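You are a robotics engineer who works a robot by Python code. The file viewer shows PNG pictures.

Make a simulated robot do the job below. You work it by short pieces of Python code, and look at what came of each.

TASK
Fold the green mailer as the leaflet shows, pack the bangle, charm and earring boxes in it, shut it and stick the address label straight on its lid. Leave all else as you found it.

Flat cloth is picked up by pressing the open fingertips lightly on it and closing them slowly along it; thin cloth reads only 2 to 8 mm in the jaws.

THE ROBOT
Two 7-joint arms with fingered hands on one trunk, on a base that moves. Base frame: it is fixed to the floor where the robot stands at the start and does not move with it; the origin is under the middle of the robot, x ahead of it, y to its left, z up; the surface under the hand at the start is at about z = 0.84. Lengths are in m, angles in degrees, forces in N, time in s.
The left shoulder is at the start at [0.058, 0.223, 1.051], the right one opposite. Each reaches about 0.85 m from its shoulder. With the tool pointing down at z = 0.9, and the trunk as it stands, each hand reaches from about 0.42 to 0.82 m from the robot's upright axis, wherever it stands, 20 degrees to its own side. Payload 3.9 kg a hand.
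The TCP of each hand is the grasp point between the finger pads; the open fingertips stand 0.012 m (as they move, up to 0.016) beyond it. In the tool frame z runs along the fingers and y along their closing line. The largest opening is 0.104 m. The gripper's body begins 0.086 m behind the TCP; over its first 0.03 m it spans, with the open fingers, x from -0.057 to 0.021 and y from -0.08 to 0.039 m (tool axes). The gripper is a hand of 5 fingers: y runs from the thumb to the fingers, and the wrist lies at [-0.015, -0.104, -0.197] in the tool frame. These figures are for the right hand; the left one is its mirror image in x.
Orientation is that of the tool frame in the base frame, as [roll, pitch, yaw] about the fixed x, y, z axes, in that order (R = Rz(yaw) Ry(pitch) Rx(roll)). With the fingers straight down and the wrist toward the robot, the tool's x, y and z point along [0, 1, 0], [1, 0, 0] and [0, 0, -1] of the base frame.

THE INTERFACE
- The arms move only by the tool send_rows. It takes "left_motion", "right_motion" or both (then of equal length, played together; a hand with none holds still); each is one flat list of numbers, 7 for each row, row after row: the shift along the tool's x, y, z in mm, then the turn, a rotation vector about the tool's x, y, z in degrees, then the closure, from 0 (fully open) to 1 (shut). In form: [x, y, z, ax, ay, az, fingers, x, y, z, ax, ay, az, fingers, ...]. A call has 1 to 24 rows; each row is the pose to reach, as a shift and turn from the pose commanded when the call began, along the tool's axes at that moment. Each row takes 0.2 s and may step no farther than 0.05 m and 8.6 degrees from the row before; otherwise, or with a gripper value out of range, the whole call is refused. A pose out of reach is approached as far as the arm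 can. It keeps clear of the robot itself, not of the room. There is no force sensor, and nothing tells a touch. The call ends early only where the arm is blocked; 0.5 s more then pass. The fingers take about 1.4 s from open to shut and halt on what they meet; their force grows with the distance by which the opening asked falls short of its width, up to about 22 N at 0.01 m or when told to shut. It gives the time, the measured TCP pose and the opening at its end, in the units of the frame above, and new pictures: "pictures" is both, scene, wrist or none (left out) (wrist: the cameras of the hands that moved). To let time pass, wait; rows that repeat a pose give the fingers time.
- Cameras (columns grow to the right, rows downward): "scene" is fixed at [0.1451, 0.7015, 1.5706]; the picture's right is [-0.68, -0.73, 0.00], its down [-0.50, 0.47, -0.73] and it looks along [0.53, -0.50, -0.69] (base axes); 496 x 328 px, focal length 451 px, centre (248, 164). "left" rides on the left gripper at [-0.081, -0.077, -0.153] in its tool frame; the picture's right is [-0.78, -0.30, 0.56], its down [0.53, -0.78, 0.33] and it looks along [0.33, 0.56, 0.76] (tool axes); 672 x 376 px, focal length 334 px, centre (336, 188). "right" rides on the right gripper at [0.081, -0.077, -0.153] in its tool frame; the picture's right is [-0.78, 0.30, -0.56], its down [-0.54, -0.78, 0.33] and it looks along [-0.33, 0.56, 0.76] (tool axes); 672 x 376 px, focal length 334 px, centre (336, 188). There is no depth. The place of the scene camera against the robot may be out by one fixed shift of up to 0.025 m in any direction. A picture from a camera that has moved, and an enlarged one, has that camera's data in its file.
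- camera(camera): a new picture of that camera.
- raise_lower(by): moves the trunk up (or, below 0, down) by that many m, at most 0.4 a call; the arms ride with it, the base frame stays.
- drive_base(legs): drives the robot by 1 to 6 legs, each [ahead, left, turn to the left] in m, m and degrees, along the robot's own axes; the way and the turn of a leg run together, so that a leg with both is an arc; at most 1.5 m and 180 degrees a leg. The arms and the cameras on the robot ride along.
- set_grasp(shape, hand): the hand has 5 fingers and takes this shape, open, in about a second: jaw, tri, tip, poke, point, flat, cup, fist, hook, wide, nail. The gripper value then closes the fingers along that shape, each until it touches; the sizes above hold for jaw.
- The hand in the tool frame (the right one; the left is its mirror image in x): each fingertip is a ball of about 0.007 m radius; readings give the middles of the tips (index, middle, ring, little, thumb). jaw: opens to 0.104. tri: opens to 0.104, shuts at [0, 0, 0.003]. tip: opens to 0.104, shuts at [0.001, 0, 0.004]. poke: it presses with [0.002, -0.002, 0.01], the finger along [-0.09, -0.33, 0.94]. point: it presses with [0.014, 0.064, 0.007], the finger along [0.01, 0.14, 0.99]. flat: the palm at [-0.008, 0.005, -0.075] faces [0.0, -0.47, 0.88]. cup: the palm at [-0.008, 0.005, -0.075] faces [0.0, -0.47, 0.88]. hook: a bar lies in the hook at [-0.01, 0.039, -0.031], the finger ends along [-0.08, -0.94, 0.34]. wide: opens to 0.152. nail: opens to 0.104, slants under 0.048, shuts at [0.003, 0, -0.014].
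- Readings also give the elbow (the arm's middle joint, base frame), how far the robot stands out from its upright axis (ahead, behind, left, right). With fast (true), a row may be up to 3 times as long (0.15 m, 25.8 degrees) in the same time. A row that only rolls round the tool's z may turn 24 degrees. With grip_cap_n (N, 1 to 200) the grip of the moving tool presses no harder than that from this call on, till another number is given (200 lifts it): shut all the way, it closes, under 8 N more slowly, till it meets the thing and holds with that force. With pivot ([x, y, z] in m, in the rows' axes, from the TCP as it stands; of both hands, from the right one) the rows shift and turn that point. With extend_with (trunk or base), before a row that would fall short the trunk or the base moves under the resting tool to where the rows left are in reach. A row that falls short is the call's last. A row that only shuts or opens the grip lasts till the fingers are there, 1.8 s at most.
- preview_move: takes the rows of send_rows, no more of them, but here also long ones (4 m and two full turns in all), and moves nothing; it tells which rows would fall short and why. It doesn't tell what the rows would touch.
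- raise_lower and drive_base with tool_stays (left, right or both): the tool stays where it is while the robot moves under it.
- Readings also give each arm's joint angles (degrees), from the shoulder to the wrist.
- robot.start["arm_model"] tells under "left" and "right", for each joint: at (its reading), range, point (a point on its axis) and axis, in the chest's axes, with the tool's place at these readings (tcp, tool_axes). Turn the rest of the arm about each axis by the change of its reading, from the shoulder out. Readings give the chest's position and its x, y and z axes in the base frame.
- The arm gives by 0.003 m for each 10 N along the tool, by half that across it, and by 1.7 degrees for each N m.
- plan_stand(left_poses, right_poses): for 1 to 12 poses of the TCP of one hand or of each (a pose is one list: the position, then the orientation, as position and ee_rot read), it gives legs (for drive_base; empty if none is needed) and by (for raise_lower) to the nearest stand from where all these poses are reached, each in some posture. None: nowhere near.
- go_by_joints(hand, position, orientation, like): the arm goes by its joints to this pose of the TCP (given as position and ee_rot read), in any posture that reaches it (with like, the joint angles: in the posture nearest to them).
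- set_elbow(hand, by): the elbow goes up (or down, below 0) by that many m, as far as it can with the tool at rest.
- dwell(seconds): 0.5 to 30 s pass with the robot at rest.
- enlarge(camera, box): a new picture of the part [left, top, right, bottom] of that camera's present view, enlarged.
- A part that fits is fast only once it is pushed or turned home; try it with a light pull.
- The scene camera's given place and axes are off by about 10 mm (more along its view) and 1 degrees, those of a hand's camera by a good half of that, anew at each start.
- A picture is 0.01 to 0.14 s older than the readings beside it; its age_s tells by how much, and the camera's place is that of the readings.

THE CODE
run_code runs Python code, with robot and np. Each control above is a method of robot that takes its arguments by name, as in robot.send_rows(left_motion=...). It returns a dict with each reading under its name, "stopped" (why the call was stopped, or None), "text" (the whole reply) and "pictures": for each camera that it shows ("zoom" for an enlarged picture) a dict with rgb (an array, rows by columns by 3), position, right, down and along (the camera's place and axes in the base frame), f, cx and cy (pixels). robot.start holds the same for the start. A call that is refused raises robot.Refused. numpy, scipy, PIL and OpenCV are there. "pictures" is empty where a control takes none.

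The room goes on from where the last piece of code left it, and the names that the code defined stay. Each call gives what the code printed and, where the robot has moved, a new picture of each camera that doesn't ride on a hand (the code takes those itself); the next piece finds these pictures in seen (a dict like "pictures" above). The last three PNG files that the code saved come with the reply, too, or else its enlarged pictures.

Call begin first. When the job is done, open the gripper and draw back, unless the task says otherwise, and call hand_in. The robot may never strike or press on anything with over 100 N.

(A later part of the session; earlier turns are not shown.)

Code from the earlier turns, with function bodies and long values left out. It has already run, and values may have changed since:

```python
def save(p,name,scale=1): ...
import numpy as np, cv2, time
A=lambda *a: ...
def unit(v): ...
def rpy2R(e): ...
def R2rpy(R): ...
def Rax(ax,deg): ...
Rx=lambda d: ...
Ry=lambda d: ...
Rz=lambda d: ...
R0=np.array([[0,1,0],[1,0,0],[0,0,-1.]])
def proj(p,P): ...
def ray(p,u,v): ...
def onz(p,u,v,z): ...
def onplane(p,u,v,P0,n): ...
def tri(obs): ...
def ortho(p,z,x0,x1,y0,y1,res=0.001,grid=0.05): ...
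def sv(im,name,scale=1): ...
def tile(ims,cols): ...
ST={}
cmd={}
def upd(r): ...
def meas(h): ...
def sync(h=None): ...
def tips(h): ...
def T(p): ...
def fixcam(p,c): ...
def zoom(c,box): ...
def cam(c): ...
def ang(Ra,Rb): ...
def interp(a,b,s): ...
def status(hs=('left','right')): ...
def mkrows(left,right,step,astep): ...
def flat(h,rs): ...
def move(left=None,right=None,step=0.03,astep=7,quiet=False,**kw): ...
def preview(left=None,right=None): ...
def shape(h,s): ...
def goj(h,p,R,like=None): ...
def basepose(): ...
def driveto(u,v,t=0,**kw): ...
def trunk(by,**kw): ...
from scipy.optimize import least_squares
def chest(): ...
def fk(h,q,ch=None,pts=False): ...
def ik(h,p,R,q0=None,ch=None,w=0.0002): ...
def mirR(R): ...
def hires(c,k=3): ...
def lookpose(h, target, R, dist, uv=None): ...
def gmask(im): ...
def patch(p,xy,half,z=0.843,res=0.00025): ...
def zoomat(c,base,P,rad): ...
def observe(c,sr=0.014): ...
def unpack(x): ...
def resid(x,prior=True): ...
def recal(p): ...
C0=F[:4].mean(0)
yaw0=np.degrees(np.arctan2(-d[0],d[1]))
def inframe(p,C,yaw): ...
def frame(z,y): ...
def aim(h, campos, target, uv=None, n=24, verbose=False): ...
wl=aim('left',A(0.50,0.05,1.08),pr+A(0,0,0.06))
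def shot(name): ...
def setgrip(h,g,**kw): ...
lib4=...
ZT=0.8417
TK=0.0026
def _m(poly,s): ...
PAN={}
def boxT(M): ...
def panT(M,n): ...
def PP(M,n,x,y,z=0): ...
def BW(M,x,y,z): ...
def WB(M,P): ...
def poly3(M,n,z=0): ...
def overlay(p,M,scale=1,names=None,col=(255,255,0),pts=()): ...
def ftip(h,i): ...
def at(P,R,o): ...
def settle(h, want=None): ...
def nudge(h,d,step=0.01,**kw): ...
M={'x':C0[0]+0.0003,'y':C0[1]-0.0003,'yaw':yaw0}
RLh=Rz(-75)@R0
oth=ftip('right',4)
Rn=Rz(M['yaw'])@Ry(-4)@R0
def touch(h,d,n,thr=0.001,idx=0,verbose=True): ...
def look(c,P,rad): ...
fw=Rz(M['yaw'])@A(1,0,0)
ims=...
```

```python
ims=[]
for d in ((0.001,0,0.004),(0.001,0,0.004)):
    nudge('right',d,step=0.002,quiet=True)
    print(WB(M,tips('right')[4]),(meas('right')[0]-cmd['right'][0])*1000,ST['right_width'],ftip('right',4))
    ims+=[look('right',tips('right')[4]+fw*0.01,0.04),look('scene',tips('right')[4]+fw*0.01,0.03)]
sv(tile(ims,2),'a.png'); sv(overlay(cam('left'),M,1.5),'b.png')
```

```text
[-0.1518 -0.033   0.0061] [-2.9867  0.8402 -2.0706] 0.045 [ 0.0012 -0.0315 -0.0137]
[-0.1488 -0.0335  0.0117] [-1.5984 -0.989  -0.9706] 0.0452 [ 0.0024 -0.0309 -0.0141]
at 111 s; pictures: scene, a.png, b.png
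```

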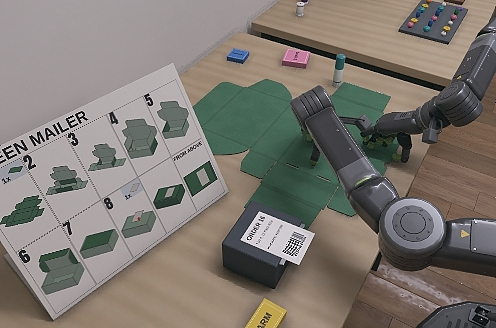

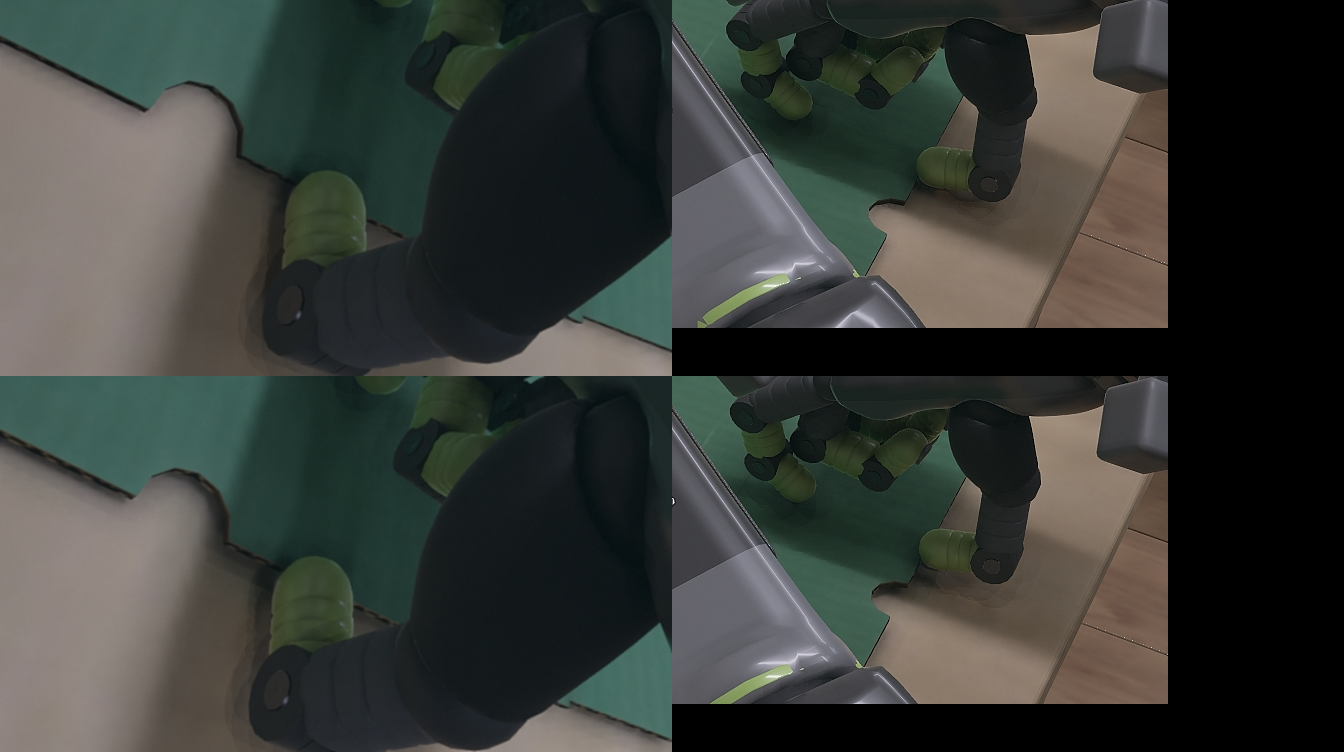

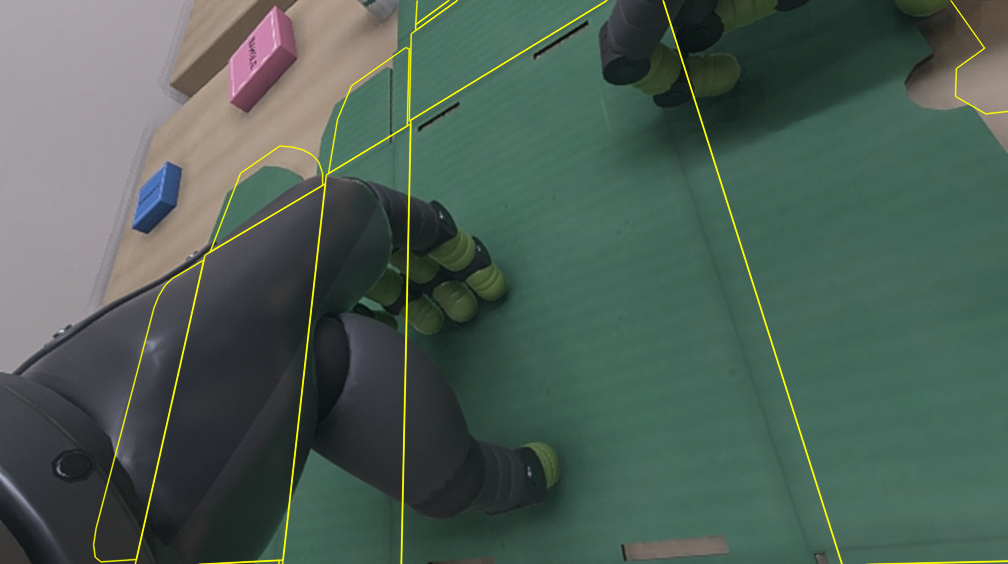

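```python
lib5 = r'''
from scipy.ndimage import map_coordinates
def isboard(c):
    c=c.astype(float); R,G,B=c[...,0],c[...,1],c[...,2]
    return ((G-R)/(G+R+1)>0.09)&(B>R*1.02)&(G>B*1.02)
def hidden(M,O,P,skip):
    hid=np.zeros(len(P),bool)
    for n in PAN:
        if n==skip: continue
        R,t=panT(M,n); o=R.T@(O-t); Q=(P-t)@R; d=Q-o
        with np.errstate(all='ignore'): s=-o[2]/d[:,2]
        X=o+d*s[:,None]; L=np.linalg.norm(d,axis=1); ok=(s>0)&((1-s)*L>0.004)
        pl=np.array(PAN[n][3],np.float32)
        for i in np.where(ok&~hid)[0]:
            if cv2.pointPolygonTest(pl,(float(X[i,0]),float(X[i,1])),False)>=0: hid[i]=True
    return hid
def edgesamples(n,ds=0.008):
    par,hp,od,pl=PAN[n]; pl=np.array(pl); out=[]
    hinges=[(PAN[k][1],PAN[k][2],np.array(PAN[k][3])) for k in PAN if k==n or PAN[k][0]==n]
    for a,b in zip(pl,np.roll(pl,-1,0)):
        L=np.linalg.norm(b-a)
        if L<0.01: continue
        if any(h is not None and abs((a-h)@o)<1e-5 and abs((b-h)@o)<1e-5 for h,o,_ in hinges): continue
        k=max(1,int(L/ds))
        for s in (np.arange(k)+0.5)/k: out.append((a+(b-a)*s,(b-a)/L))
    if n=='base':
        for sx in(1,-1):
            for sy in(1,-1):
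                for x in(0.03,0.04,0.05): out+=[(A(x*sx,0.1126*sy),A(1,0))]
                out+=[(A(0.0245*sx,0.115*sy),A(0,1)),(A(0.056*sx,0.115*sy),A(0,1))]
    return out
def fitM(M,pics,params,names=None,widths=(0.012,0.006,0.003,0.002),verbose=True):
    M=dict(M); names=names or list(PAN)
    sc={k:(0.001 if k in('x','y','dz') else 1.) for k in params}
    blur=[cv2.GaussianBlur(p['rgb'],(0,0),0.8).astype(np.float32) for p in pics]
    for w in widths:
        cons=[]
        for p,im in zip(pics,blur):
            H,W=im.shape[:2]
            for n in names:
                es=edgesamples(n)
                if not es: continue
                R,t=panT(M,n); side=np.sign((p['position']-t)@R[:,2])*TK/2
                Lc=np.array([(e[0][0],e[0][1],side) for e in es]); P=Lc@R.T+t; Dv=np.array([(e[1][0],e[1][1],0) for e in es])@R.T
                dep=(P-p['position'])@p['along']; ok=dep>0.04
                if not ok.any(): continue
                ok&=~hidden(M,p['position'],P,n)
                uv=proj(p,P); tv=proj(p,P+Dv*0.001)-uv; tv/=np.linalg.norm(tv,axis=1)[:,None]+1e-12; nv=np.stack([-tv[:,1],tv[:,0]],1)
                cen=np.array(PAN[n][3]).mean(0); cuv=proj(p,P+((A(cen[0],cen[1],side)-Lc)*0.02)@R.T)-uv
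                nv*=-np.sign((cuv*nv).sum(1))[:,None]
                for i in np.where(ok)[0]:
                    mpp=dep[i]/p['f']; r=max(2.5,w/mpp); s=np.arange(-r-3,r+3.01,0.5); q=uv[i]+s[:,None]*nv[i]-0.5
                    if q[:,0].min()<0 or q[:,1].min()<0 or q[:,0].max()>W-1 or q[:,1].max()>H-1: continue
                    c=np.stack([map_coordinates(im[...,k],[q[:,1],q[:,0]],order=1) for k in range(3)],1)
                    f=np.stack([(c[:,1]-c[:,0])/(c[:,1]+c[:,0]+10)*3,np.log(c[:,1]+10)],1)
                    g=np.linalg.norm(f[8:-4]-f[4:-8],axis=1); inside=isboard(c[:-12]); ss=s[6:-6]
                    g=g*inside*np.exp(-0.5*(ss/r)**2); j=g.argmax()
                    if g[j]<0.12: continue
                    cons.append((p,n,Lc[i],uv[i]+ss[j]*nv[i],nv[i],mpp))
        if len(cons)<3: print('no edges'); return M
        groups={}
        for c in cons: groups.setdefault((id(c[0]),c[1]),[]).append(c)
        G=[(g[0][0],g[0][1],*[np.array([c[k] for c in g]) for k in(2,3,4,5)]) for g in groups.values()]
        def res(x):
            m=dict(M); m.update({k:M.get(k,0)+x[i]*sc[k] for i,k in enumerate(params)}); out=[]
            for p,n,L,uv,nv,mpp in G:
                R,t=panT(m,n); out.append(((proj(p,L@R.T+t)-uv)*nv).sum(1)*mpp*1000)
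            return np.concatenate(out+[x*0.05])
        s=least_squares(res,np.zeros(len(params)),loss='cauchy',f_scale=max(0.7,w*200))
        M.update({k:M.get(k,0)+s.x[i]*sc[k] for i,k in enumerate(params)})
    if verbose: print('fit',{k:round(float(M[k]),4 if sc[k]<1 else 1) for k in params},'n',len(cons),'med %.2f'%np.median(np.abs(s.fun)),{n:sum(c[1]==n for c in cons) for n in names if n in params})
    return M
def fitpts(M,obs,params):
    # obs: (picture,u,v,panel,x,y)
    M=dict(M); sc={k:(0.001 if k in('x','y','dz') else 1.) for k in params}
    def res(x):
        m=dict(M); m.update({k:M.get(k,0)+x[i]*sc[k] for i,k in enumerate(params)}); out=[]
        for p,u,v,n,a,b in obs:
            o,d=ray(p,u,v); e=PP(m,n,a,b)-o; out+=list((e-d*(e@d))*1000)
        return np.concatenate([out,x*0.002])
    s=least_squares(res,np.zeros(len(params))); M.update({k:M.get(k,0)+s.x[i]*sc[k] for i,k in enumerate(params)})
    print('fitpts',{k:round(float(M[k]),4 if sc[k]<1 else 1) for k in params},np.round(np.linalg.norm(s.fun[:-len(params)].reshape(-1,3),axis=1),1)); return M
def scenez(box=(170,40,430,230)): return zoom('scene',box)
'''
open('lib5.py','w').write(lib5); exec(lib5)
pics=[scenez(),cam('left'),cam('right')]
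M1=dict(M); M1['x']+=0.004; M1['yaw']+=4; M1['F']=4
M=fitM(M1,pics,['x','y','yaw','F'])
sv(tile([overlay(p,M,1.3) for p in pics]+[look('scene',A(0.69,-0.465,0.86),0.03)],2),'a.png')
print(PP(M,'iR',0.072,-0.25))
```

```text
fit {'x': 0.6088, 'y': -0.2083, 'yaw': 0.4, 'F': 3.7} n 311 med 0.67 {'F': 33}
[ 0.6826 -0.4578  0.843 ]
at 111 s; pictures: a.png
```

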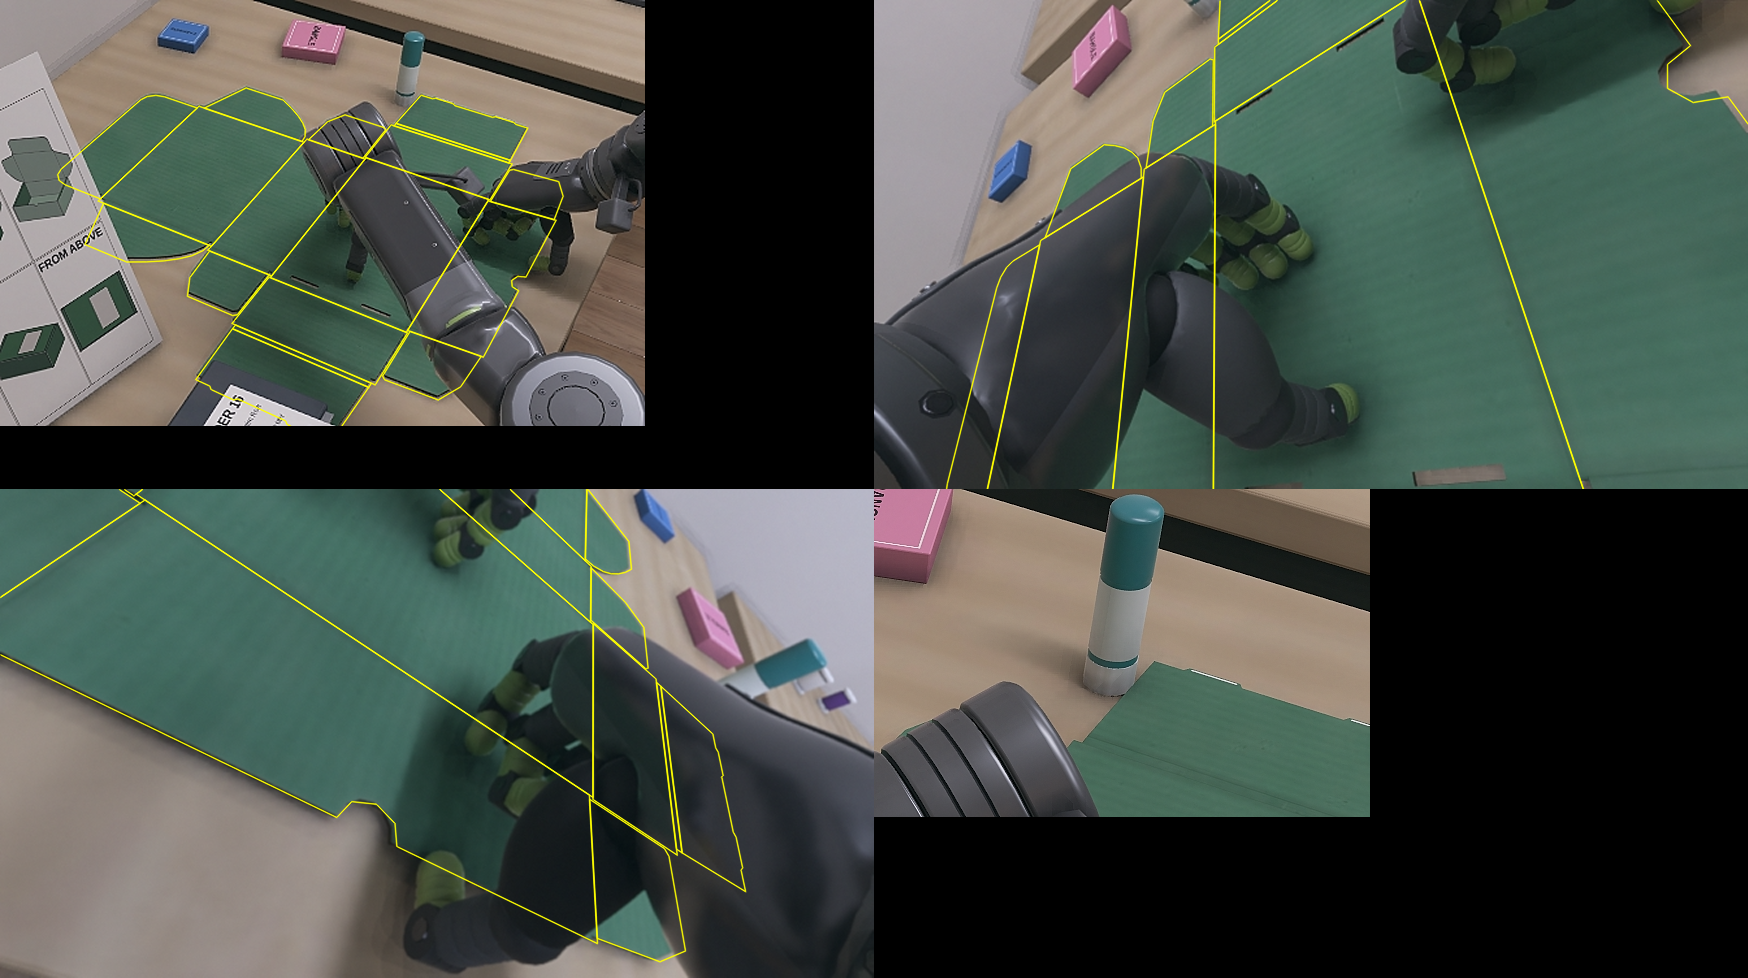

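```python
nudge('right',(-0.015,0,0.002),quiet=True); nudge('right',(0,0,0.06),step=0.02,quiet=True)
shape('right','jaw'); setgrip('right',0.4)
M['F']=0
RRh=mirR(RLh)
move(right=[(BW(M,-0.02,-0.12,0.07),Rz(40)@R0),(BW(M,0.0,-0.10,0.04),Rz(55)@R0)])
move(right=(BW(M,0.0,-0.10,0.017),None),step=0.01)
touch('right',(0,0,-0.001),8,0.001,1)
nudge('left',(0,0,0.0017))
M=fitM(M,[scenez(),cam('left'),cam('right')],['x','y','yaw','F'])
def drag(M,x,y,yaw,hs=('left','right'),n=4):
    W={h:[] for h in hs}
    for s in np.linspace(0,1,n+1)[1:]:
        Rr=Rz((yaw-M['yaw'])*s); c0=A(M['x'],M['y'],0); c1=c0+(A(x,y,0)-c0)*s
        for h in hs: W[h].append((c1+Rr@(cmd[h][0]-c0),Rr@cmd[h][1]))
    move(**W,step=0.008,astep=2); M=dict(M); M.update(x=x,y=y,yaw=yaw); return M
M=drag(M,M['x']-0.03,M['y'],0)
pics=[scenez(),cam('left'),cam('right')]
M=fitM(M,pics,['x','y','yaw','F'])
sv(tile([overlay(p,M,1.3) for p in pics]+[look('scene',A(0.69,-0.465,0.86),0.03)],2),'a.png')
```

```text
right p [ 0.6114 -0.3101  0.8792] err mm [ 1.9 -1.8 -2.5] ang 0.3 w 0.061 q [101.7, 32.5, -89.5, 72.9, 102.0, -56.6, -18.1]
right p [ 0.608  -0.3088  0.8584] err mm [-1.5 -0.4 -0.3] ang 0.3 w 0.061 q [99.5, 32.6, -89.7, 73.5, 100.5, -54.6, -18.0]
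  cmd [ 0.6095 -0.3083  0.8577] lag 0.0 tip [ 0.0298 -0.075   0.0123]
  cmd [ 0.6095 -0.3083  0.8567] lag 1.0 tip [ 0.0293 -0.0748  0.0123]
left p [ 0.6134 -0.1635  0.8544] err mm [-2.3 -0.2  1.5] ang 0.1 w 0.0602 q [89.8, 17.9, -69.3, 57.2, 96.0, -70.4, -40.7]
fit {'x': 0.6094, 'y': -0.209, 'yaw': 0.4, 'F': 1.1} n 289 med 0.83 {'F': 21}
left p [ 0.5853 -0.1635  0.8551] err mm [-0.6 -0.2  2.2] ang 0.5 w 0.0609 q [88.1, 22.6, -69.6, 68.4, 94.2, -69.3, -34.5]
right p [ 0.578  -0.3089  0.8569] err mm [-0.8 -0.6  0.2] ang 0.2 w 0.061 q [100.6, 37.0, -92.0, 83.3, 97.5, -52.3, -11.0]
fit {'x': 0.6063, 'y': -0.2085, 'yaw': -0.2, 'F': 5.3} n 213 med 0.75 {'F': 4}
at 121 s; pictures: scene, a.png
```

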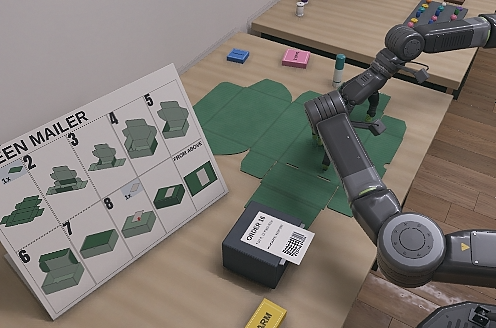

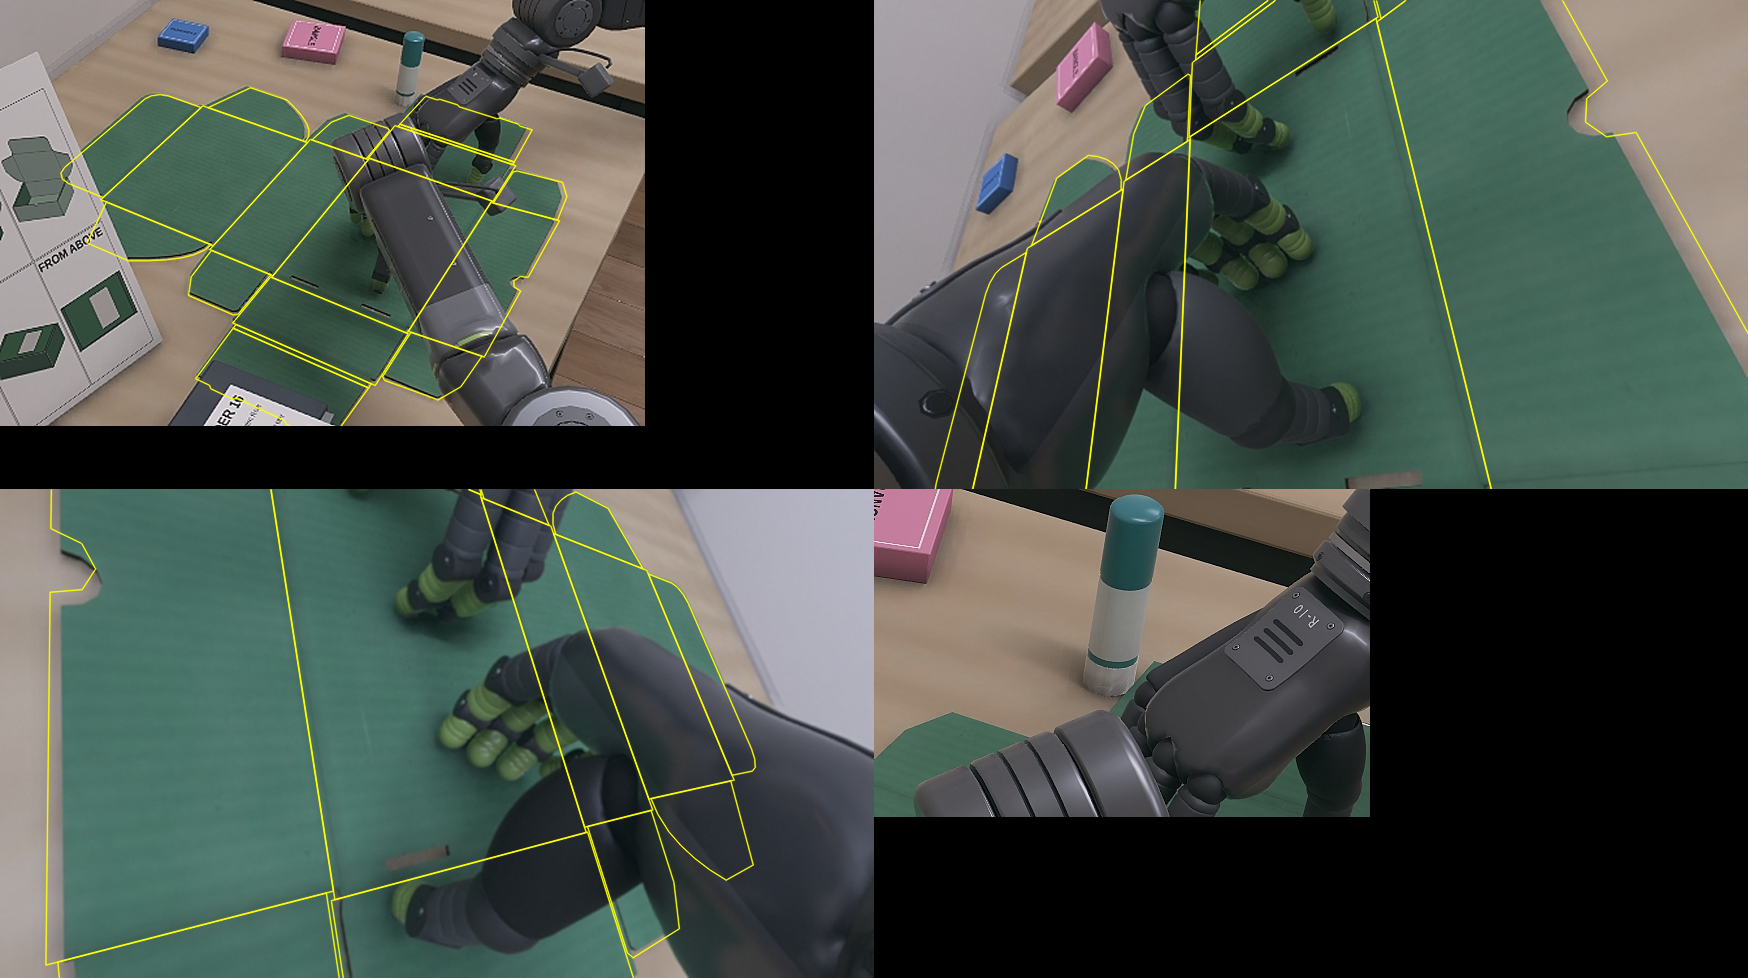

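```python
M.update(x=0.6094,y=-0.209,yaw=0.4,F=0)
def setz(h,z,**kw): p=cmd[h][0].copy(); p[2]=z; return move(**{h:(p,None)},**kw)
nudge('right',(0,0.012,0),quiet=True)
setz('right',0.852,step=0.005); setz('left',0.852,step=0.005)
M=drag(M,M['x']-0.02,M['y'],0)
pics=[scenez(),cam('left'),cam('right')]
M=fitM(M,pics,['x','y','yaw'],widths=(0.025,0.012,0.006,0.003,0.002))
sv(tile([overlay(p,M,1.0) for p in pics]+[look('scene',A(0.69,-0.465,0.86),0.03)],2),'a.png')
```

```text
right p [ 0.5795 -0.2957  0.8561] err mm [0.7 0.6 4.1] ang 0.2 w 0.061 q [100.3, 35.5, -92.0, 83.0, 96.5, -51.7, -9.5]
left p [ 0.5855 -0.1634  0.8553] err mm [-0.4 -0.1  3.3] ang 0.6 w 0.0611 q [88.1, 22.5, -69.5, 68.3, 94.2, -69.2, -34.5]
left p [ 0.5651 -0.1612  0.8544] err mm [-1.2  1.9  2.4] ang 0.5 w 0.0618 q [87.0, 25.2, -69.3, 74.6, 93.5, -68.8, -31.4]
right p [ 0.5591 -0.2964  0.8538] err mm [ 0.8 -0.3  1.8] ang 0.5 w 0.0623 q [100.7, 38.1, -92.6, 88.9, 93.6, -51.0, -4.4]
fit {'x': 0.6097, 'y': -0.2089, 'yaw': 0.3} n 343 med 0.73 {}
at 125 s; pictures: scene, a.png
```

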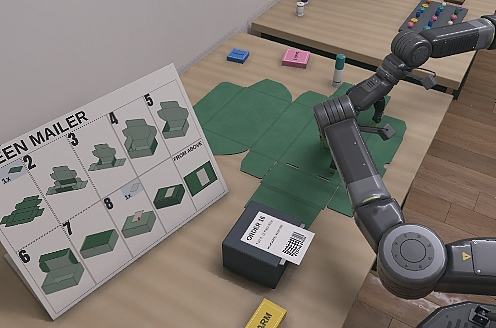

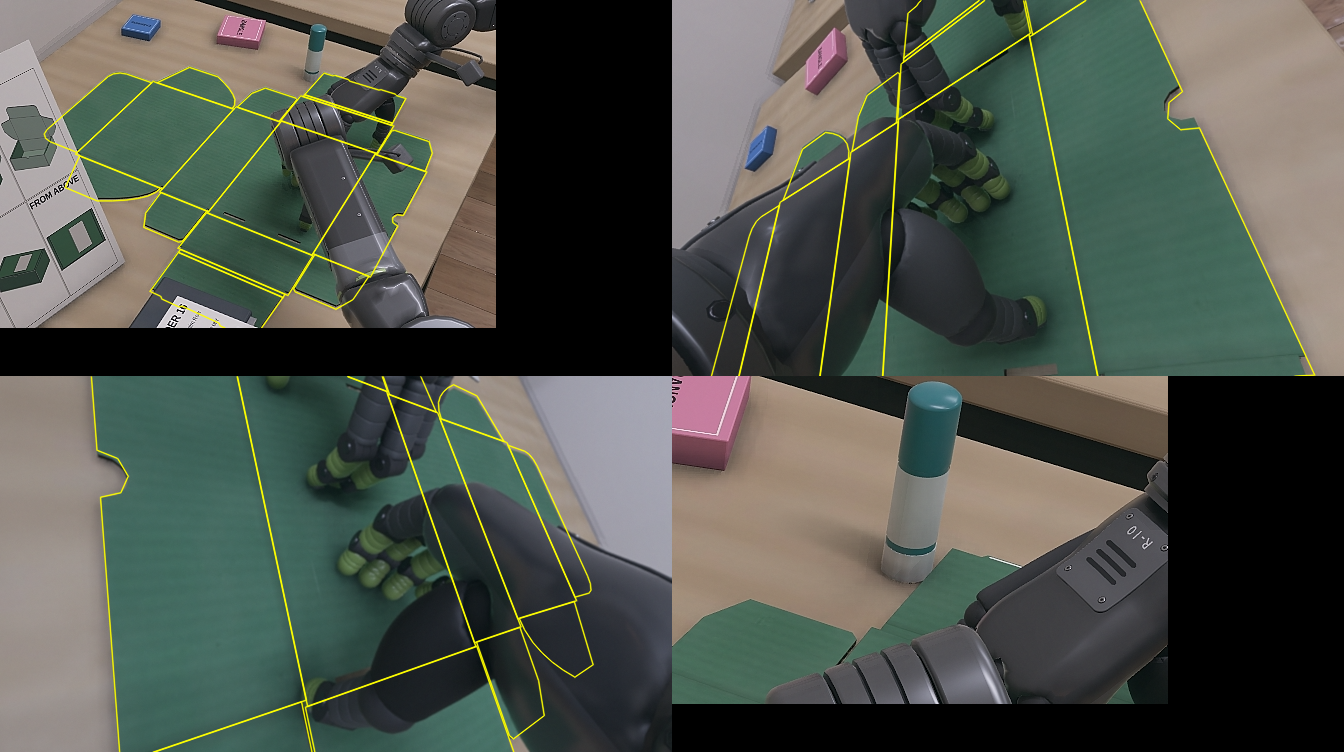

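```python
move(left=(cmd['left'][0]+A(0,0,0.02),None),right=(cmd['right'][0]+A(0,0,0.02),None),step=0.01,quiet=True)
move(left=(BW(M,0.0,0.095,0.035),Rz(-60)@R0,0),right=(BW(M,0.0,-0.095,0.035),Rz(60)@R0,0),step=0.02)
print(ST['left_fingertips'],ST['right_fingertips'])
move(left=(BW(M,0.0,0.095,0.0095),None),right=(BW(M,0.0,-0.095,0.0095),None),step=0.006)
print(tips('left')[:,2],tips('right')[:,2])
M=drag(M,M['x']-0.02,M['y'],0)
pics=[scenez(),cam('left'),cam('right')]
M=fitM(M,pics,['x','y','yaw'],widths=(0.025,0.012,0.006,0.003,0.002))
sv(tile([overlay(p,M,1.0) for p in pics]+[look('scene',A(0.69,-0.465,0.86),0.03)],2),'a.png')
```

```text
left p [ 0.6057 -0.1159  0.8763] err mm [-3.5 -2.  -0.4] ang 0.3 w 0.1014 q [90.6, 28.3, -70.1, 71.4, 90.0, -67.4, -20.9]
right p [ 0.6089 -0.3035  0.8771] err mm [-1.3  0.4  0.4] ang 0.2 w 0.0974 q [100.3, 30.9, -87.5, 70.2, 104.1, -58.7, -24.4]
[[-0.0055, 0.0578, 0.0029], [0.0109, 0.0591, 0.0034], [0.0281, 0.0593, -0.0004], [0.0428, 0.0562, -0.0182], [-0.0002, -0.0587, 0.0012]] [[0.0061, 0.0591, 0.0031], [-0.011, 0.0591, 0.0048], [-0.0284, 0.0591, 0.0012], [-0.0433, 0.0545, -0.0173], [-0.0001, -0.0588, 0.0009]]
left p [ 0.6076 -0.1151  0.855 ] err mm [-1.6 -1.2  3.8] ang 0.5 w 0.0994 q [87.9, 28.5, -70.1, 71.1, 89.1, -65.1, -22.3]
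right p [ 0.6088 -0.3038  0.8543] err mm [-1.5  0.1  3.1] ang 0.6 w 0.0966 q [98.3, 31.2, -88.9, 70.6, 103.8, -55.5, -25.2]
[0.8526 0.852  0.8559 0.8738 0.8522] [0.8515 0.8502 0.8537 0.8733 0.8529]
left p [ 0.5899 -0.1137  0.8545] err mm [0.2 0.2 3.3] ang 0.6 w 0.0967 q [88.1, 31.6, -71.7, 77.8, 88.7, -63.9, -18.0]
right p [ 0.5894 -0.3038  0.853 ] err mm [-0.3  0.1  1.8] ang 0.5 w 0.0973 q [98.6, 34.4, -89.4, 77.4, 101.8, -54.4, -20.9]
fit {'x': 0.6099, 'y': -0.2084, 'yaw': 0.2} n 393 med 0.77 {}
at 133 s; pictures: scene, a.png
```

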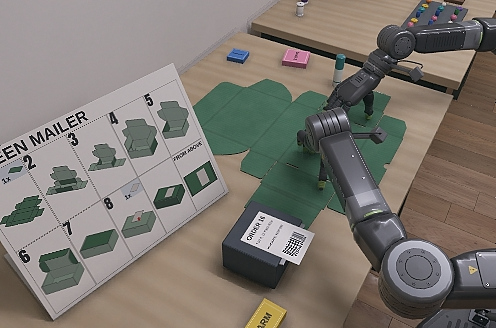

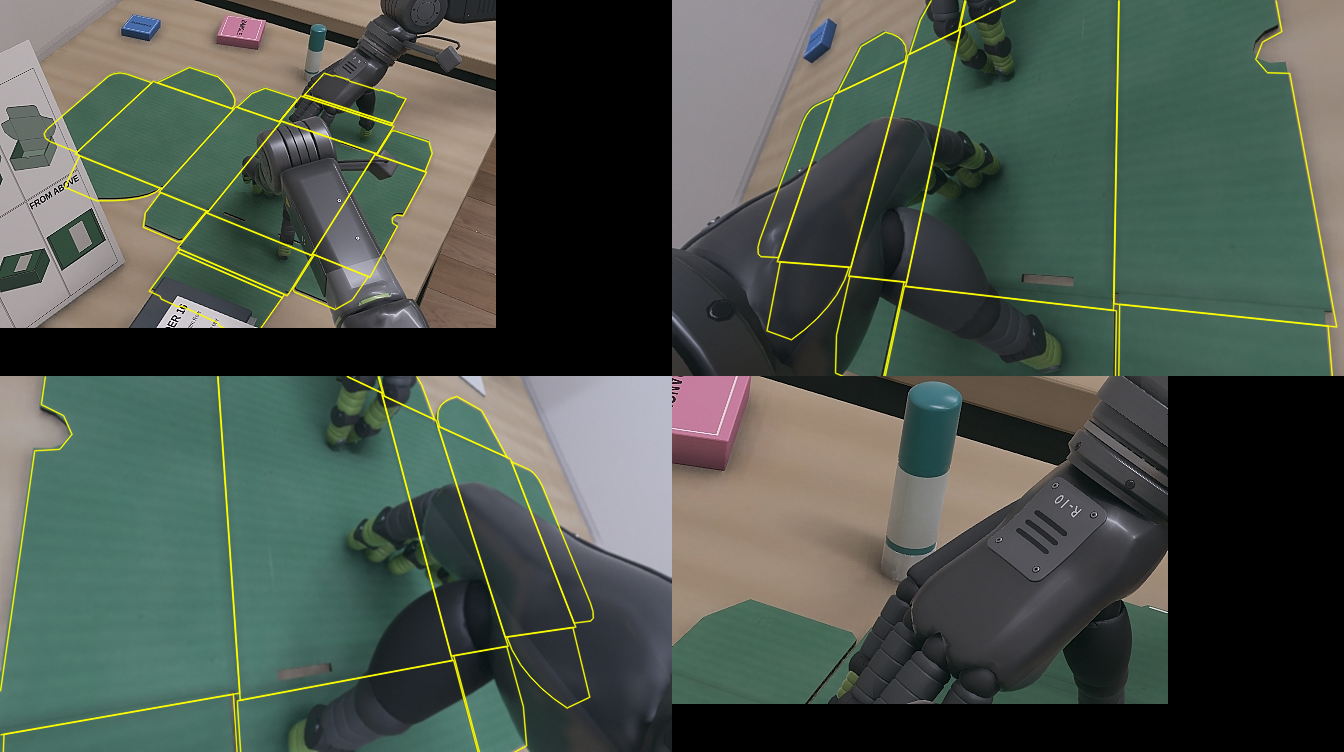

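```python
for k in range(3):
    move(left=(cmd['left'][0]+A(0,0,-0.002),None),right=(cmd['right'][0]+A(0,0,-0.002),None),quiet=True)
    for h in('left','right'): print(h,round(cmd[h][0][2],4),round(meas(h)[0][2],4),tips(h)[[0,1,2,4],2],ST[h+'_width'],round(ang(meas(h)[1],cmd[h][1]),2))
M=drag(M,M['x']-0.015,M['y'],0)
pics=[scenez(),cam('left'),cam('right')]
M=fitM(M,pics,['x','y','yaw'],widths=(0.025,0.012,0.006,0.003,0.002))
sv(tile([overlay(p,M,1.0) for p in pics]+[look('scene',A(0.69,-0.465,0.86),0.03)],2),'a.png')
```

```text
left 0.8492 0.8543 [0.8521 0.8518 0.8554 0.8513] 0.1011 0.64
right 0.8492 0.8533 [0.8507 0.8492 0.8529 0.8517] 0.0973 0.73
left 0.8472 0.8538 [0.8518 0.8515 0.8551 0.8505] 0.101 0.85
right 0.8472 0.8542 [0.852  0.8515 0.8542 0.8522] 0.0968 1.14
left 0.8452 0.8539 [0.8524 0.8521 0.8557 0.8509] 0.1016 1.33
right 0.8452 0.8538 [0.8519 0.8514 0.8541 0.8515] 0.0969 1.43
left p [ 0.5752 -0.1139  0.8526] err mm [ 0.1 -0.   7.4] ang 1.4 w 0.0926 q [86.9, 33.8, -71.5, 82.3, 87.4, -62.7, -15.6]
right p [ 0.578  -0.3037  0.8525] err mm [3.6 0.2 7.3] ang 1.2 w 0.0955 q [98.3, 36.5, -89.5, 81.8, 99.8, -52.9, -17.7]
fit {'x': 0.6077, 'y': -0.208, 'yaw': 0.3} n 414 med 0.80 {}
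at 140 s; pictures: scene, a.png
```

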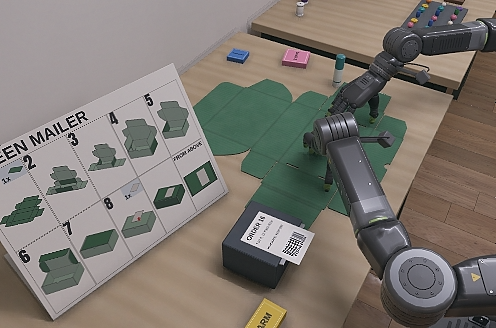

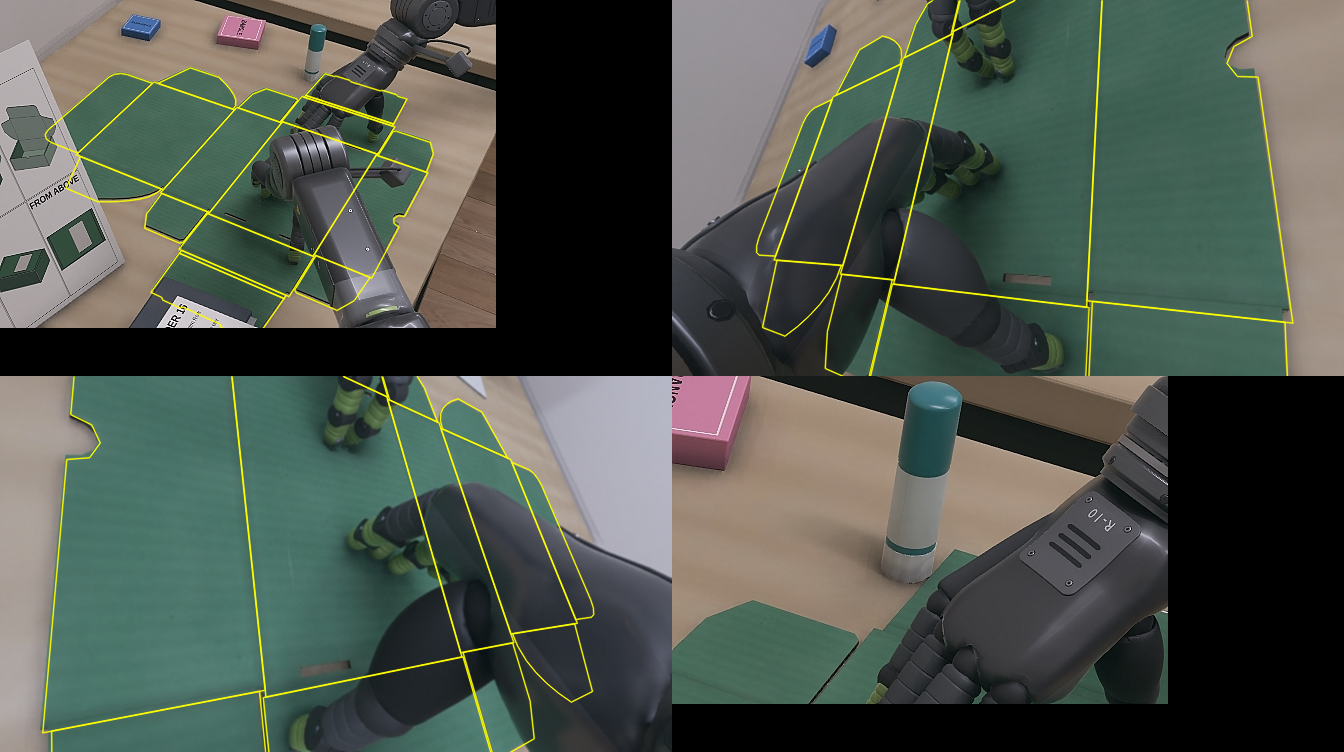

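```python
move(left=(cmd['left'][0]+A(0,0,0.06),None),right=(cmd['right'][0]+A(0,0,0.06),None),step=0.02,quiet=True)
move(left=(A(0.6,-0.05,1.0),Ry(-20)@R0),right=(A(0.6,-0.35,1.0),Ry(-20)@R0))
shape('left','poke');shape('right','poke')
print(ST['left_fingertips'],ST['right_fingertips'])
pics=[scenez(),cam('left'),cam('right')]
M=fitM(M,pics,['x','y','yaw'])
Rp=Ry(-18)@R0
for h,s in(('left',1),('right',-1)):
    p,R=at(BW(M,0.166,0.155*s,0.005),Rp,ftip(h,0)); print(p,ik(h,p,R))
move(left=at(BW(M,0.166,0.155,0.11),Rp,ftip('left',0)),right=at(BW(M,0.166,-0.155,0.11),Rp,ftip('right',0)))
move(left=at(BW(M,0.166,0.155,0.025),Rp,ftip('left',0)),right=at(BW(M,0.166,-0.155,0.025),Rp,ftip('right',0)),step=0.02)
print(WB(M,tips('left')[0]),WB(M,tips('right')[0]))
sv(tile([overlay(p,M,1.0) for p in [scenez(),cam('left'),cam('right')]]+[look('scene',A(0.72,-0.42,0.88),0.03)],2),'a.png')
```

```text
left p [ 0.5975 -0.0507  1.0008] err mm [-2.5 -0.7  0.8] ang 0.3 w 0.0956 q [98.9, 40.5, -72.1, 105.2, 43.9, -80.1, 62.1]
right p [ 0.5984 -0.3494  0.9997] err mm [-1.6  0.6 -0.3] ang 0.1 w 0.0989 q [116.7, 41.1, -95.5, 104.8, 51.0, -69.4, 72.4]
[[-0.0022, 0.0005, 0.0028], [0.0096, -0.0041, -0.0471], [0.025, -0.0071, -0.0554], [0.0369, -0.0076, -0.0624], [-0.0062, -0.0037, -0.0407]] [[0.0015, 0.0078, 0.0057], [-0.0094, -0.0033, -0.045], [-0.0238, -0.0067, -0.052], [-0.0379, -0.009, -0.0555], [0.0113, 0.0007, -0.0387]]
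fit {'x': 0.6077, 'y': -0.2084, 'yaw': 0.3} n 424 med 0.74 {}
[ 0.7716 -0.0503  0.8492] (array([ 88.8353,  18.7754, -77.6886,  51.7678,  40.154 , -46.6744,  46.824 ]), np.float64(1.577456551786256e-05), np.float64(0.002649013382576634))
[ 0.7654 -0.364   0.8497] (array([ 98.021 ,  21.2038, -99.071 ,  54.4913,  51.0563, -40.1727,  56.2895]), np.float64(1.472733108681963e-05), np.float64(0.0031261128823192696))
left p [ 0.7675 -0.0499  0.9541] err mm [-4.1  0.4 -0.1] ang 0.2 w 0.0 q [96.2, 19.1, -72.1, 53.7, 45.0, -56.6, 39.7]
right p [ 0.7641 -0.365   0.9549] err mm [-1.3 -0.9  0.2] ang 0.3 w 0.0 q [105.4, 22.0, -93.1, 55.5, 58.6, -48.9, 46.6]
left p [ 0.7685 -0.0505  0.869 ] err mm [-3.1 -0.2 -0.2] ang 0.4 w 0.0 q [88.1, 19.1, -72.9, 53.8, 38.1, -50.3, 44.7]
right p [ 0.7739 -0.3637  0.8676] err mm [ 1.2  0.3 -0.9] ang 0.3 w 0.0 q [96.9, 20.3, -93.4, 52.2, 51.1, -42.2, 51.2]
[0.1629 0.1549 0.0248] [ 0.1672 -0.1547  0.0241]
at 153 s; pictures: scene, a.png
```

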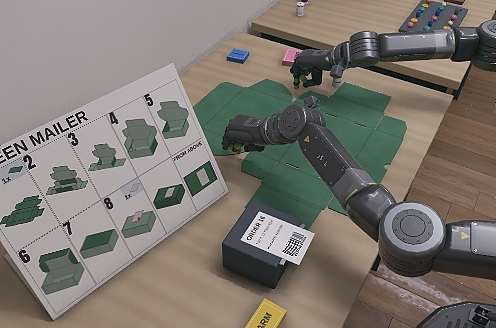

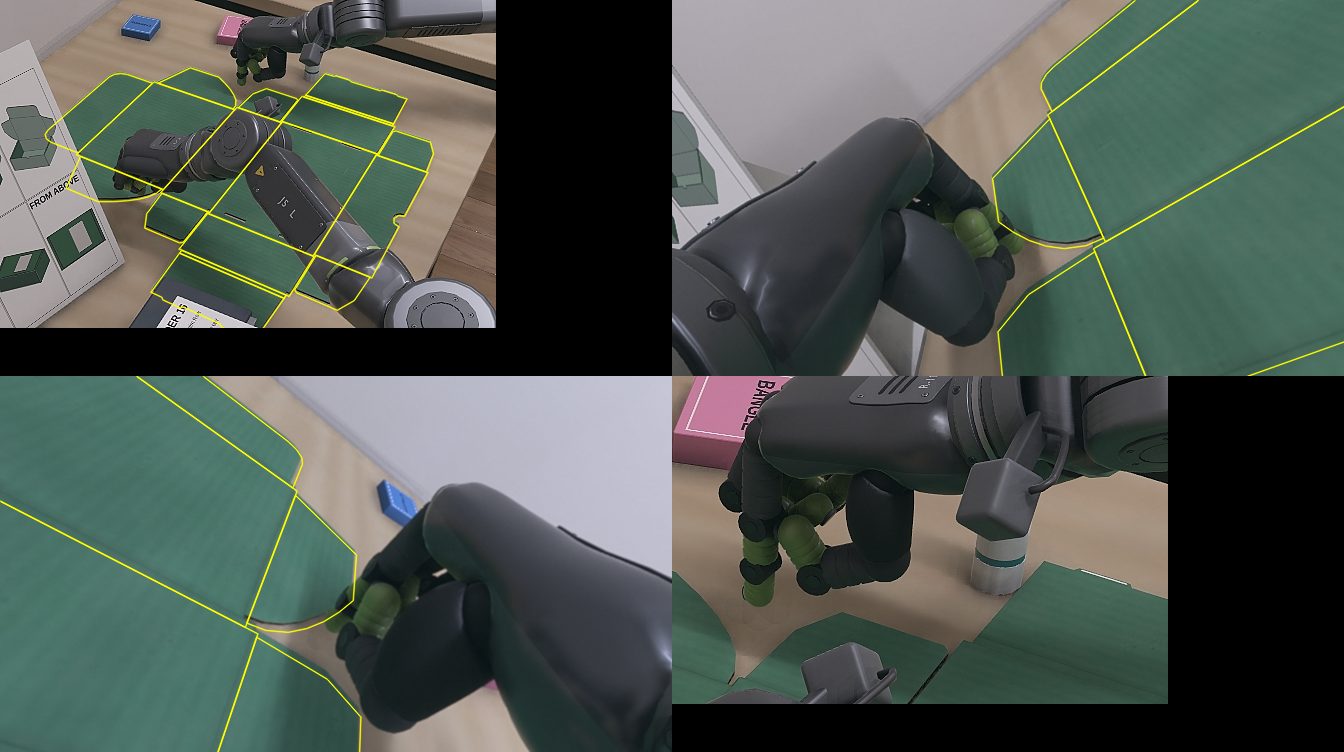

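```python
move(left=at(BW(M,0.166,0.153,0.004),Rp,ftip('left',0)),right=at(BW(M,0.165,-0.153,0.004),Rp,ftip('right',0)),step=0.006)
print(WB(M,tips('left')[0]),WB(M,tips('right')[0]))
move(left=(cmd['left'][0]+A(-0.05,0,0),None),right=(cmd['right'][0]+A(-0.05,0,0),None),step=0.005)
print(WB(M,tips('left')[0]),WB(M,tips('right')[0]))
M['x']-=0.038
pics=[scenez(),cam('left'),cam('right')]
M=fitM(M,pics,['x','y','yaw'],widths=(0.025,0.012,0.006,0.003,0.002))
sv(tile([overlay(p,M,1.0) for p in pics]+[look('scene',A(0.69,-0.465,0.86),0.03)],2),'a.png')
```

```text
left p [ 0.7692 -0.0518  0.849 ] err mm [-2.4  0.5  0.8] ang 0.3 w 0.0 q [86.2, 18.4, -73.0, 52.5, 36.6, -48.3, 45.6]
right p [ 0.7713 -0.3621  0.849 ] err mm [-0.4 -0.1  1.5] ang 0.4 w 0.0 q [95.7, 19.6, -95.5, 51.1, 50.1, -40.0, 53.5]
[0.1636 0.1535 0.0048] [ 0.1646 -0.1531  0.0055]
left p [ 0.7188 -0.0524  0.8494] err mm [-2.8 -0.   1.2] ang 0.3 w 0.0 q [84.4, 27.0, -74.7, 72.2, 32.3, -56.4, 55.3]
right p [ 0.7227 -0.3606  0.8485] err mm [1.  1.4 1. ] ang 0.3 w 0.0 q [96.6, 28.6, -96.5, 71.1, 41.5, -47.2, 65.6]
[0.1132 0.1532 0.0052] [ 0.1169 -0.151   0.0043]
fit {'x': 0.5684, 'y': -0.2085, 'yaw': 0.5} n 320 med 0.82 {}
at 157 s; pictures: scene, a.png
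```

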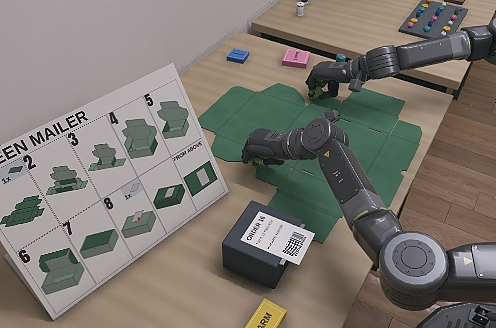

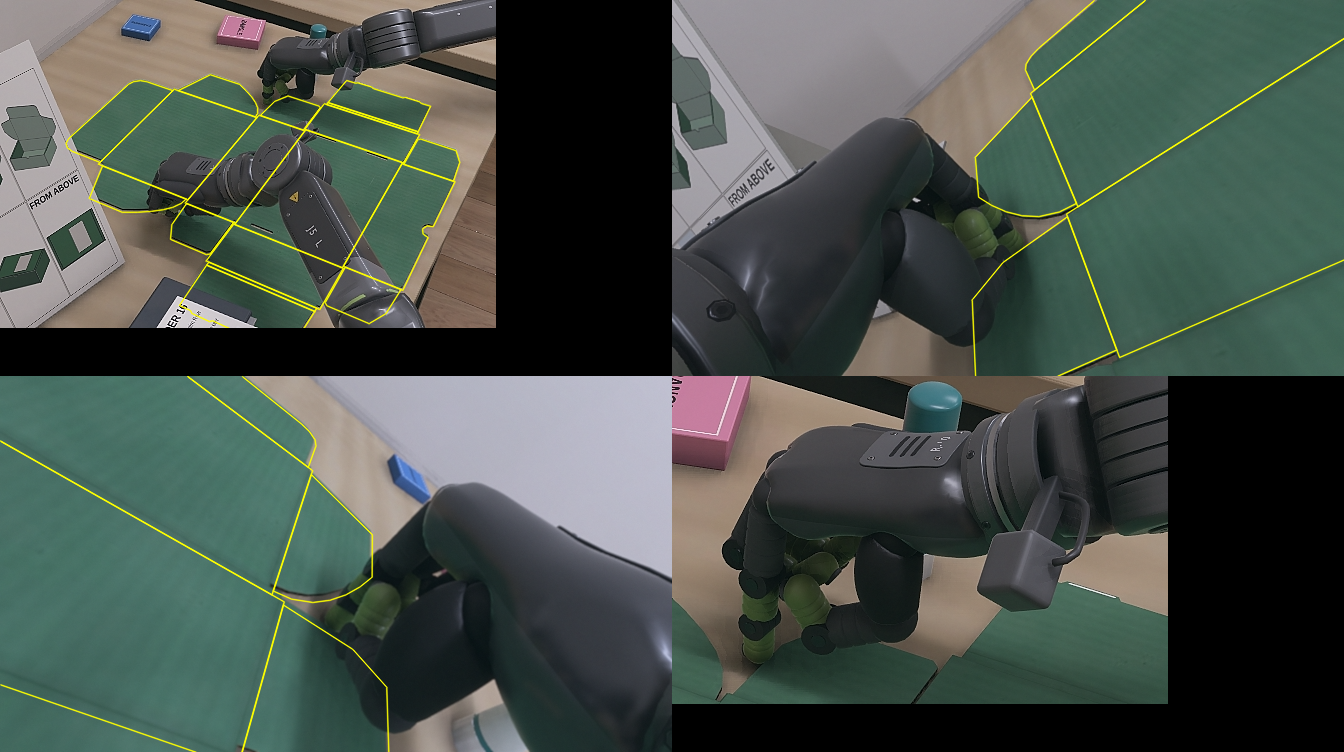

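```python
move(left=(cmd['left'][0]+A(-0.113,-0.008,0),None),right=(cmd['right'][0]+A(-0.113,-0.008,0),None),step=0.007)
move(left=[(cmd['left'][0]+A(0.006,0,0),None),(cmd['left'][0]+A(0.006,0,0.12),None)],right=[(cmd['right'][0]+A(0.006,0,0),None),(cmd['right'][0]+A(0.006,0,0.12),None)],step=0.015)
M['x']-=0.113; M['y']-=0.008
driveto(-0.14,-0.215,0)
shape('left','jaw');shape('right','jaw')
move(left=(A(0.45,-0.02,1.05),Rz(-30)@R0),right=(A(0.45,-0.41,1.05),Rz(30)@R0))
pics=[scenez((190,60,490,280)),cam('left'),cam('right')]
M=fitM(M,pics,['x','y','yaw','F'],widths=(0.025,0.012,0.006,0.003,0.002))
sv(tile([overlay(p,M,1.2) for p in pics],2),'a.png')
```

```text
left p [ 0.6052 -0.0606  0.8496] err mm [-3.4 -0.3  1.4] ang 0.4 w 0.0 q [79.5, 38.5, -74.5, 103.1, 26.0, -71.6, 67.9]
right p [ 0.6088 -0.3709  0.8488] err mm [ 0.1 -0.8  1.3] ang 0.3 w 0.0 q [95.4, 43.3, -95.7, 103.0, 31.4, -61.3, 78.3]
left p [ 0.6126 -0.0595  0.9681] err mm [-2.   0.8 -0.1] ang 0.2 w 0.0 q [92.3, 36.9, -69.5, 101.0, 39.7, -79.6, 60.1]
right p [ 0.6136 -0.3711  0.9658] err mm [-1.1 -1.1 -1.7] ang 0.2 w 0.0 q [108.1, 42.9, -91.3, 101.5, 48.1, -66.9, 67.7]
base [-0.1415 -0.2137 -0.2   ] None
left p [ 0.4488 -0.0201  1.0522] err mm [-1.2 -0.1  2.2] ang 0.4 w 0.0979 q [100.7, 41.7, -60.3, 86.1, 80.6, -85.4, 13.3]
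right p [ 0.4521 -0.4098  1.0514] err mm [2.1 0.2 1.4] ang 0.5 w 0.0977 q [114.0, 44.7, -81.5, 85.3, 91.8, -73.9, 12.9]
fit {'x': 0.4539, 'y': -0.2144, 'yaw': 0.1, 'F': 7.2} n 549 med 0.72 {'F': 13}
at 170 s; pictures: scene, a.png
```

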